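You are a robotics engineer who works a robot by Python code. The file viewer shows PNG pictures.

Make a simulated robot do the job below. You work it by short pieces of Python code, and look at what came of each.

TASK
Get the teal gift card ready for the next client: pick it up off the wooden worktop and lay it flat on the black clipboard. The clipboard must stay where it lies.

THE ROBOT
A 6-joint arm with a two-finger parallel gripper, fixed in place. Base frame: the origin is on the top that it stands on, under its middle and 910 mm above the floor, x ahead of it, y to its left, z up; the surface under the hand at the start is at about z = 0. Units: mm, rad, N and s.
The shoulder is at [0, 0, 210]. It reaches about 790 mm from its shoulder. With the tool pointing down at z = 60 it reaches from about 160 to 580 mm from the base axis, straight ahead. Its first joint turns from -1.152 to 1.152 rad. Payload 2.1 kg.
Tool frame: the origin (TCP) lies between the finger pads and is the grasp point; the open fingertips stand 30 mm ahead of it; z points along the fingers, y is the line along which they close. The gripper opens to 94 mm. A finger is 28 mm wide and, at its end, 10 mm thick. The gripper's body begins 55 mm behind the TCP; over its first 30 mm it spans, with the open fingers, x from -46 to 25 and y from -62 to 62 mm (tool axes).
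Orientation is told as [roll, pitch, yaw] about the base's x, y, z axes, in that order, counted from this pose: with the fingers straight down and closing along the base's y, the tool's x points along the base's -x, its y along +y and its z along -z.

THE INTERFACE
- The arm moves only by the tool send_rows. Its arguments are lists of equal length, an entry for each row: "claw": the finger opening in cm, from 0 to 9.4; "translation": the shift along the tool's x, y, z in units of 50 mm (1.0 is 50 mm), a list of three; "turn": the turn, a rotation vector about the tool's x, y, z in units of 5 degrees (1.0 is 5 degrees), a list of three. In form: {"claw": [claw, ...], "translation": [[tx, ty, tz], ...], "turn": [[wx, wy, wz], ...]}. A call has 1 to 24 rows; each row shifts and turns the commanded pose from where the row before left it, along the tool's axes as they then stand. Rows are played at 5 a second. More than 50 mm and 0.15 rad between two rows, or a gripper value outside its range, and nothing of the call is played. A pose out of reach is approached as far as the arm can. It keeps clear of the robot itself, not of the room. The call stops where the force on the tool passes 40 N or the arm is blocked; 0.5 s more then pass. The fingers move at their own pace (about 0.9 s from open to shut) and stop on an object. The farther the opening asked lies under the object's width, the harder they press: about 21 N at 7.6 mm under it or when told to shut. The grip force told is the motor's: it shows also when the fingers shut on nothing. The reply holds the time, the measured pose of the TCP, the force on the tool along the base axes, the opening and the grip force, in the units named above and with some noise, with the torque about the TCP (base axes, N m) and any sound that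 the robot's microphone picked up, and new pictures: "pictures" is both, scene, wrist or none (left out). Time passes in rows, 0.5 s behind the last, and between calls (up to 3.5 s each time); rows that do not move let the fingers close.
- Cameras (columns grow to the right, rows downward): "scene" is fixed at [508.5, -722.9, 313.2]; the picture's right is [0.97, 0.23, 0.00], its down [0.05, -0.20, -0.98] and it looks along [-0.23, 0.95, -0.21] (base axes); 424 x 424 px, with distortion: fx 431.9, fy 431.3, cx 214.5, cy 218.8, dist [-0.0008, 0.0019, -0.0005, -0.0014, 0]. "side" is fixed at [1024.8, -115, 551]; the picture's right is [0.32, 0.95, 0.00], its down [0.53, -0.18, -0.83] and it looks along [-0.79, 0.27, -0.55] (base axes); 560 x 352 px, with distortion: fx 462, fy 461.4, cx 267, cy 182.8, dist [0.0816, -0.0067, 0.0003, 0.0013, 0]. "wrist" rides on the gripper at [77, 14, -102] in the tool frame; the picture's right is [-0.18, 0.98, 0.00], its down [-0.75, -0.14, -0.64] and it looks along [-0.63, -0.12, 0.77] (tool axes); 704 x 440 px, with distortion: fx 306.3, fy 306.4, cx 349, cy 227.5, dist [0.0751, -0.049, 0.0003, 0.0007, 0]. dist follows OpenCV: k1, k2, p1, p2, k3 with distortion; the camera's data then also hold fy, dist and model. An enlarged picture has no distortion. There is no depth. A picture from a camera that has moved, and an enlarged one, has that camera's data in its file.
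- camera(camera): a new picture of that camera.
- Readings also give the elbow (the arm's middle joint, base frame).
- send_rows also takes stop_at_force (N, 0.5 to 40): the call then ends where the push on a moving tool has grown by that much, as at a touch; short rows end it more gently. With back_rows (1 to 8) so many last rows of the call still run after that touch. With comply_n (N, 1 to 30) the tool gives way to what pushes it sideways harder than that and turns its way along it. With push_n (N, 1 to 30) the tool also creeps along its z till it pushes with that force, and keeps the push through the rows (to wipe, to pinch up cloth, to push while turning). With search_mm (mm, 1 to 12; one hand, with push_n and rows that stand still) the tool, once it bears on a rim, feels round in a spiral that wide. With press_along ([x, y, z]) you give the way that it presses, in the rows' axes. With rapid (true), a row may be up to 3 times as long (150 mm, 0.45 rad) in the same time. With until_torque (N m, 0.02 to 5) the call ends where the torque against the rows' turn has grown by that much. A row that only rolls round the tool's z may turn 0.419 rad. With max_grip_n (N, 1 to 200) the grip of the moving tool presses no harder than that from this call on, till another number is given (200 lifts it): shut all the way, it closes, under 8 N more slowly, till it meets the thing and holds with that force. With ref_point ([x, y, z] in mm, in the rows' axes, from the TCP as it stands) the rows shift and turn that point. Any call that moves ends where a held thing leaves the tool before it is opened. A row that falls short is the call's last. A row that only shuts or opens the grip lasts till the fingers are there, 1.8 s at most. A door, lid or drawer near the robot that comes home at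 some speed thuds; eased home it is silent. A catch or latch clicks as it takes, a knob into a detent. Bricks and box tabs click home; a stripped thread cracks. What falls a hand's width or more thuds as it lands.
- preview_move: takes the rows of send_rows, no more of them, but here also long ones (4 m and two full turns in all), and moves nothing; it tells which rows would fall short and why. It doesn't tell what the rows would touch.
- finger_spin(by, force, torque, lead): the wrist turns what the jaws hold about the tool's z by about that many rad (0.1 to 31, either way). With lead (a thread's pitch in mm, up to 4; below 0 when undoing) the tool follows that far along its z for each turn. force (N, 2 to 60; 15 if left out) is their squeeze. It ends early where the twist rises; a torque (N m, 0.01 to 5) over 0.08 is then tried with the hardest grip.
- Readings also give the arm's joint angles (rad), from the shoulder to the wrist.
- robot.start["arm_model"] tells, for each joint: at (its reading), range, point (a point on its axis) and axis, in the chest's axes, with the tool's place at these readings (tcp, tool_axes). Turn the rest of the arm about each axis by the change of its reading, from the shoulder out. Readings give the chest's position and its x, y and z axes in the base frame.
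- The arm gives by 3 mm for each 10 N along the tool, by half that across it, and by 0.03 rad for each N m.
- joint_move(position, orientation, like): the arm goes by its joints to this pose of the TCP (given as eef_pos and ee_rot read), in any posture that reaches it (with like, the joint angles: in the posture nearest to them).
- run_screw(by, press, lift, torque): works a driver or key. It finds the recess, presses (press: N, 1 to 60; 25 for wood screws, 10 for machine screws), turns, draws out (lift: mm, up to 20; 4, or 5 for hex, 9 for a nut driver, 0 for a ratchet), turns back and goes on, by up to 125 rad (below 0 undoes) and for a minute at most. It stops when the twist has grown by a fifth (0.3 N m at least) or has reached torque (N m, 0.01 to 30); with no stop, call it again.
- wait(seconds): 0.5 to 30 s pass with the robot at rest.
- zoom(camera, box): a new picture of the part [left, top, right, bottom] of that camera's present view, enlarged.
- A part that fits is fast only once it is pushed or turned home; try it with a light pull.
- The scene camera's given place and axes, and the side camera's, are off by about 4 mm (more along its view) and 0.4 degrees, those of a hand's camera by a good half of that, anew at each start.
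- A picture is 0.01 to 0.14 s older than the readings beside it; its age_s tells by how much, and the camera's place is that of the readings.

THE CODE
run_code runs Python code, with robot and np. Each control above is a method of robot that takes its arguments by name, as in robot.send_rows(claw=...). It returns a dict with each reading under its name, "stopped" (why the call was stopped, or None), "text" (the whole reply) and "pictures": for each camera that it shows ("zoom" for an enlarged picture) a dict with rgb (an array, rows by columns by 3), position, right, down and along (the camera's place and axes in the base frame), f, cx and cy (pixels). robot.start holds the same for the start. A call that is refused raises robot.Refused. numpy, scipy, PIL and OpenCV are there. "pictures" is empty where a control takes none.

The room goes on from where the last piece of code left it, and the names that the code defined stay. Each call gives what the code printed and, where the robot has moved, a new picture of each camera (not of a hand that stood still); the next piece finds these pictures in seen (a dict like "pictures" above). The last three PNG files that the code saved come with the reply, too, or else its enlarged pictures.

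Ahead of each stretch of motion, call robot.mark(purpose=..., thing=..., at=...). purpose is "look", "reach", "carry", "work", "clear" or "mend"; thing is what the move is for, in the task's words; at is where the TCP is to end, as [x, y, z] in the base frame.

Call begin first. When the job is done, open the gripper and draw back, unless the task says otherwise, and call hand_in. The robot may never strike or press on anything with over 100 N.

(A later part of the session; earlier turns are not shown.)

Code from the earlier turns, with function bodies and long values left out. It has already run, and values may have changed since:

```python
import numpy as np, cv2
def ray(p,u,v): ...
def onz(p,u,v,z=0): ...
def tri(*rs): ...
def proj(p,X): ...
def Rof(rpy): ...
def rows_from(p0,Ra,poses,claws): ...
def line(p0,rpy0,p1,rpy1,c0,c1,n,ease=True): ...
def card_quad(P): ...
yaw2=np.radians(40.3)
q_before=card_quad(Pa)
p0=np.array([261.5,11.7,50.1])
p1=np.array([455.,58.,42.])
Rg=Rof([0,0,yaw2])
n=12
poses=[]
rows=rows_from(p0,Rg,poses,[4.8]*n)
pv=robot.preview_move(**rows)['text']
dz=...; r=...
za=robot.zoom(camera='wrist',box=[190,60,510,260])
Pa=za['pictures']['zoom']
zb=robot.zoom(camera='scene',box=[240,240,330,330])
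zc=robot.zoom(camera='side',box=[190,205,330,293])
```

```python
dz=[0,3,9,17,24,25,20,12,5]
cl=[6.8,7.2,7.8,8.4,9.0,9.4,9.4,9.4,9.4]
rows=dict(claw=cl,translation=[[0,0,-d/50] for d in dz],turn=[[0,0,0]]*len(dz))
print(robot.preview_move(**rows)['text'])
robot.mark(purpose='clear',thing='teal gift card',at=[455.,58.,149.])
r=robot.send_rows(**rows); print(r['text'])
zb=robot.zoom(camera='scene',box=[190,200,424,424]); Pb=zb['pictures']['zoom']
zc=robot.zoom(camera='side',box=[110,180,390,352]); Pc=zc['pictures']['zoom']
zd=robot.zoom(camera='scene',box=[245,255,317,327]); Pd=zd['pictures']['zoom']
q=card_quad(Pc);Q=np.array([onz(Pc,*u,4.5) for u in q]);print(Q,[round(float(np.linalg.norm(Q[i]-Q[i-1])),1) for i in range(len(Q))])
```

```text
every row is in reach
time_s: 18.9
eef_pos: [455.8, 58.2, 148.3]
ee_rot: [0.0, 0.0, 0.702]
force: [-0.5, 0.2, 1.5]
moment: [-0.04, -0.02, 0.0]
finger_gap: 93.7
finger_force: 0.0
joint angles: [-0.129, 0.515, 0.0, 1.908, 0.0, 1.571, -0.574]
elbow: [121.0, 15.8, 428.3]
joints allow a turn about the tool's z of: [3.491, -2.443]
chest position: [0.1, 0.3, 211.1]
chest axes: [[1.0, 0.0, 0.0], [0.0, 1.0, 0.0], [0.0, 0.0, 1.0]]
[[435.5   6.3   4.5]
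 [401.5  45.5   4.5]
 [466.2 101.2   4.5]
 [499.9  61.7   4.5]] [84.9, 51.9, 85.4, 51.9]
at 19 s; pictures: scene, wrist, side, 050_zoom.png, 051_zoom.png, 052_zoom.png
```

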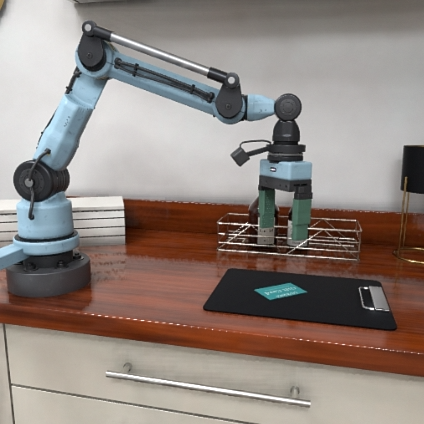

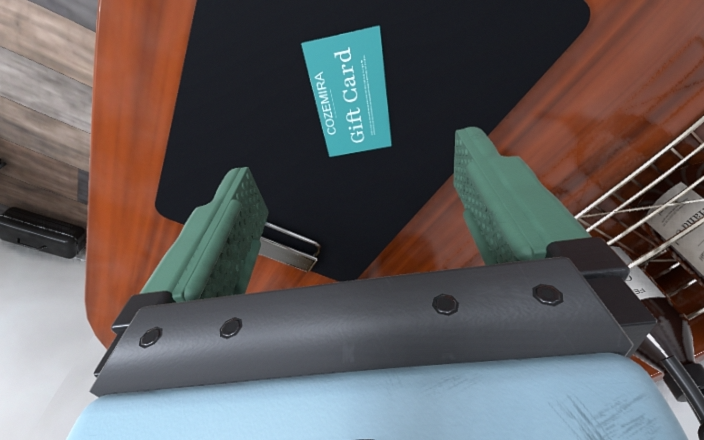

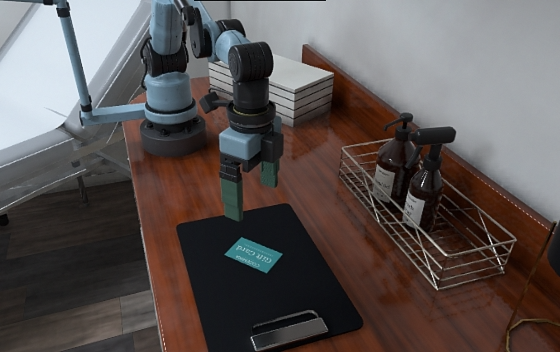

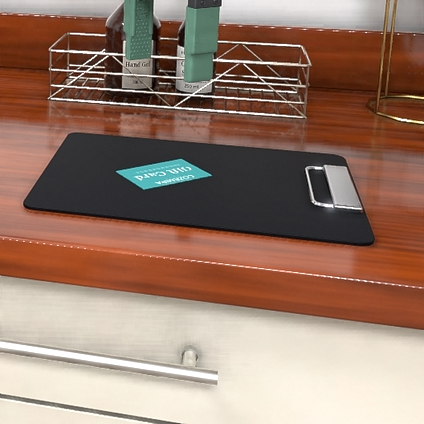

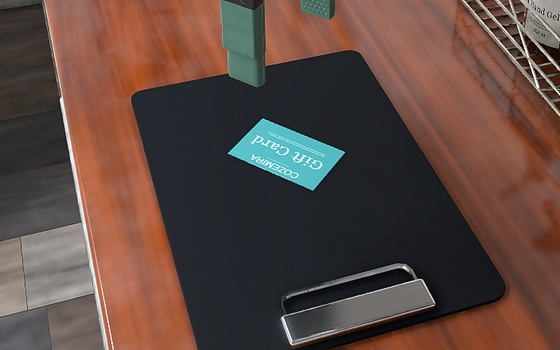

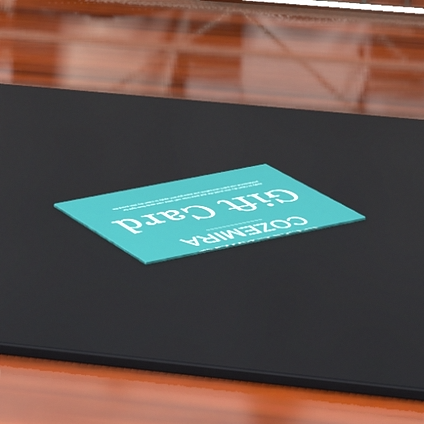

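Request:
hand_in()

```text
Handed in.
```

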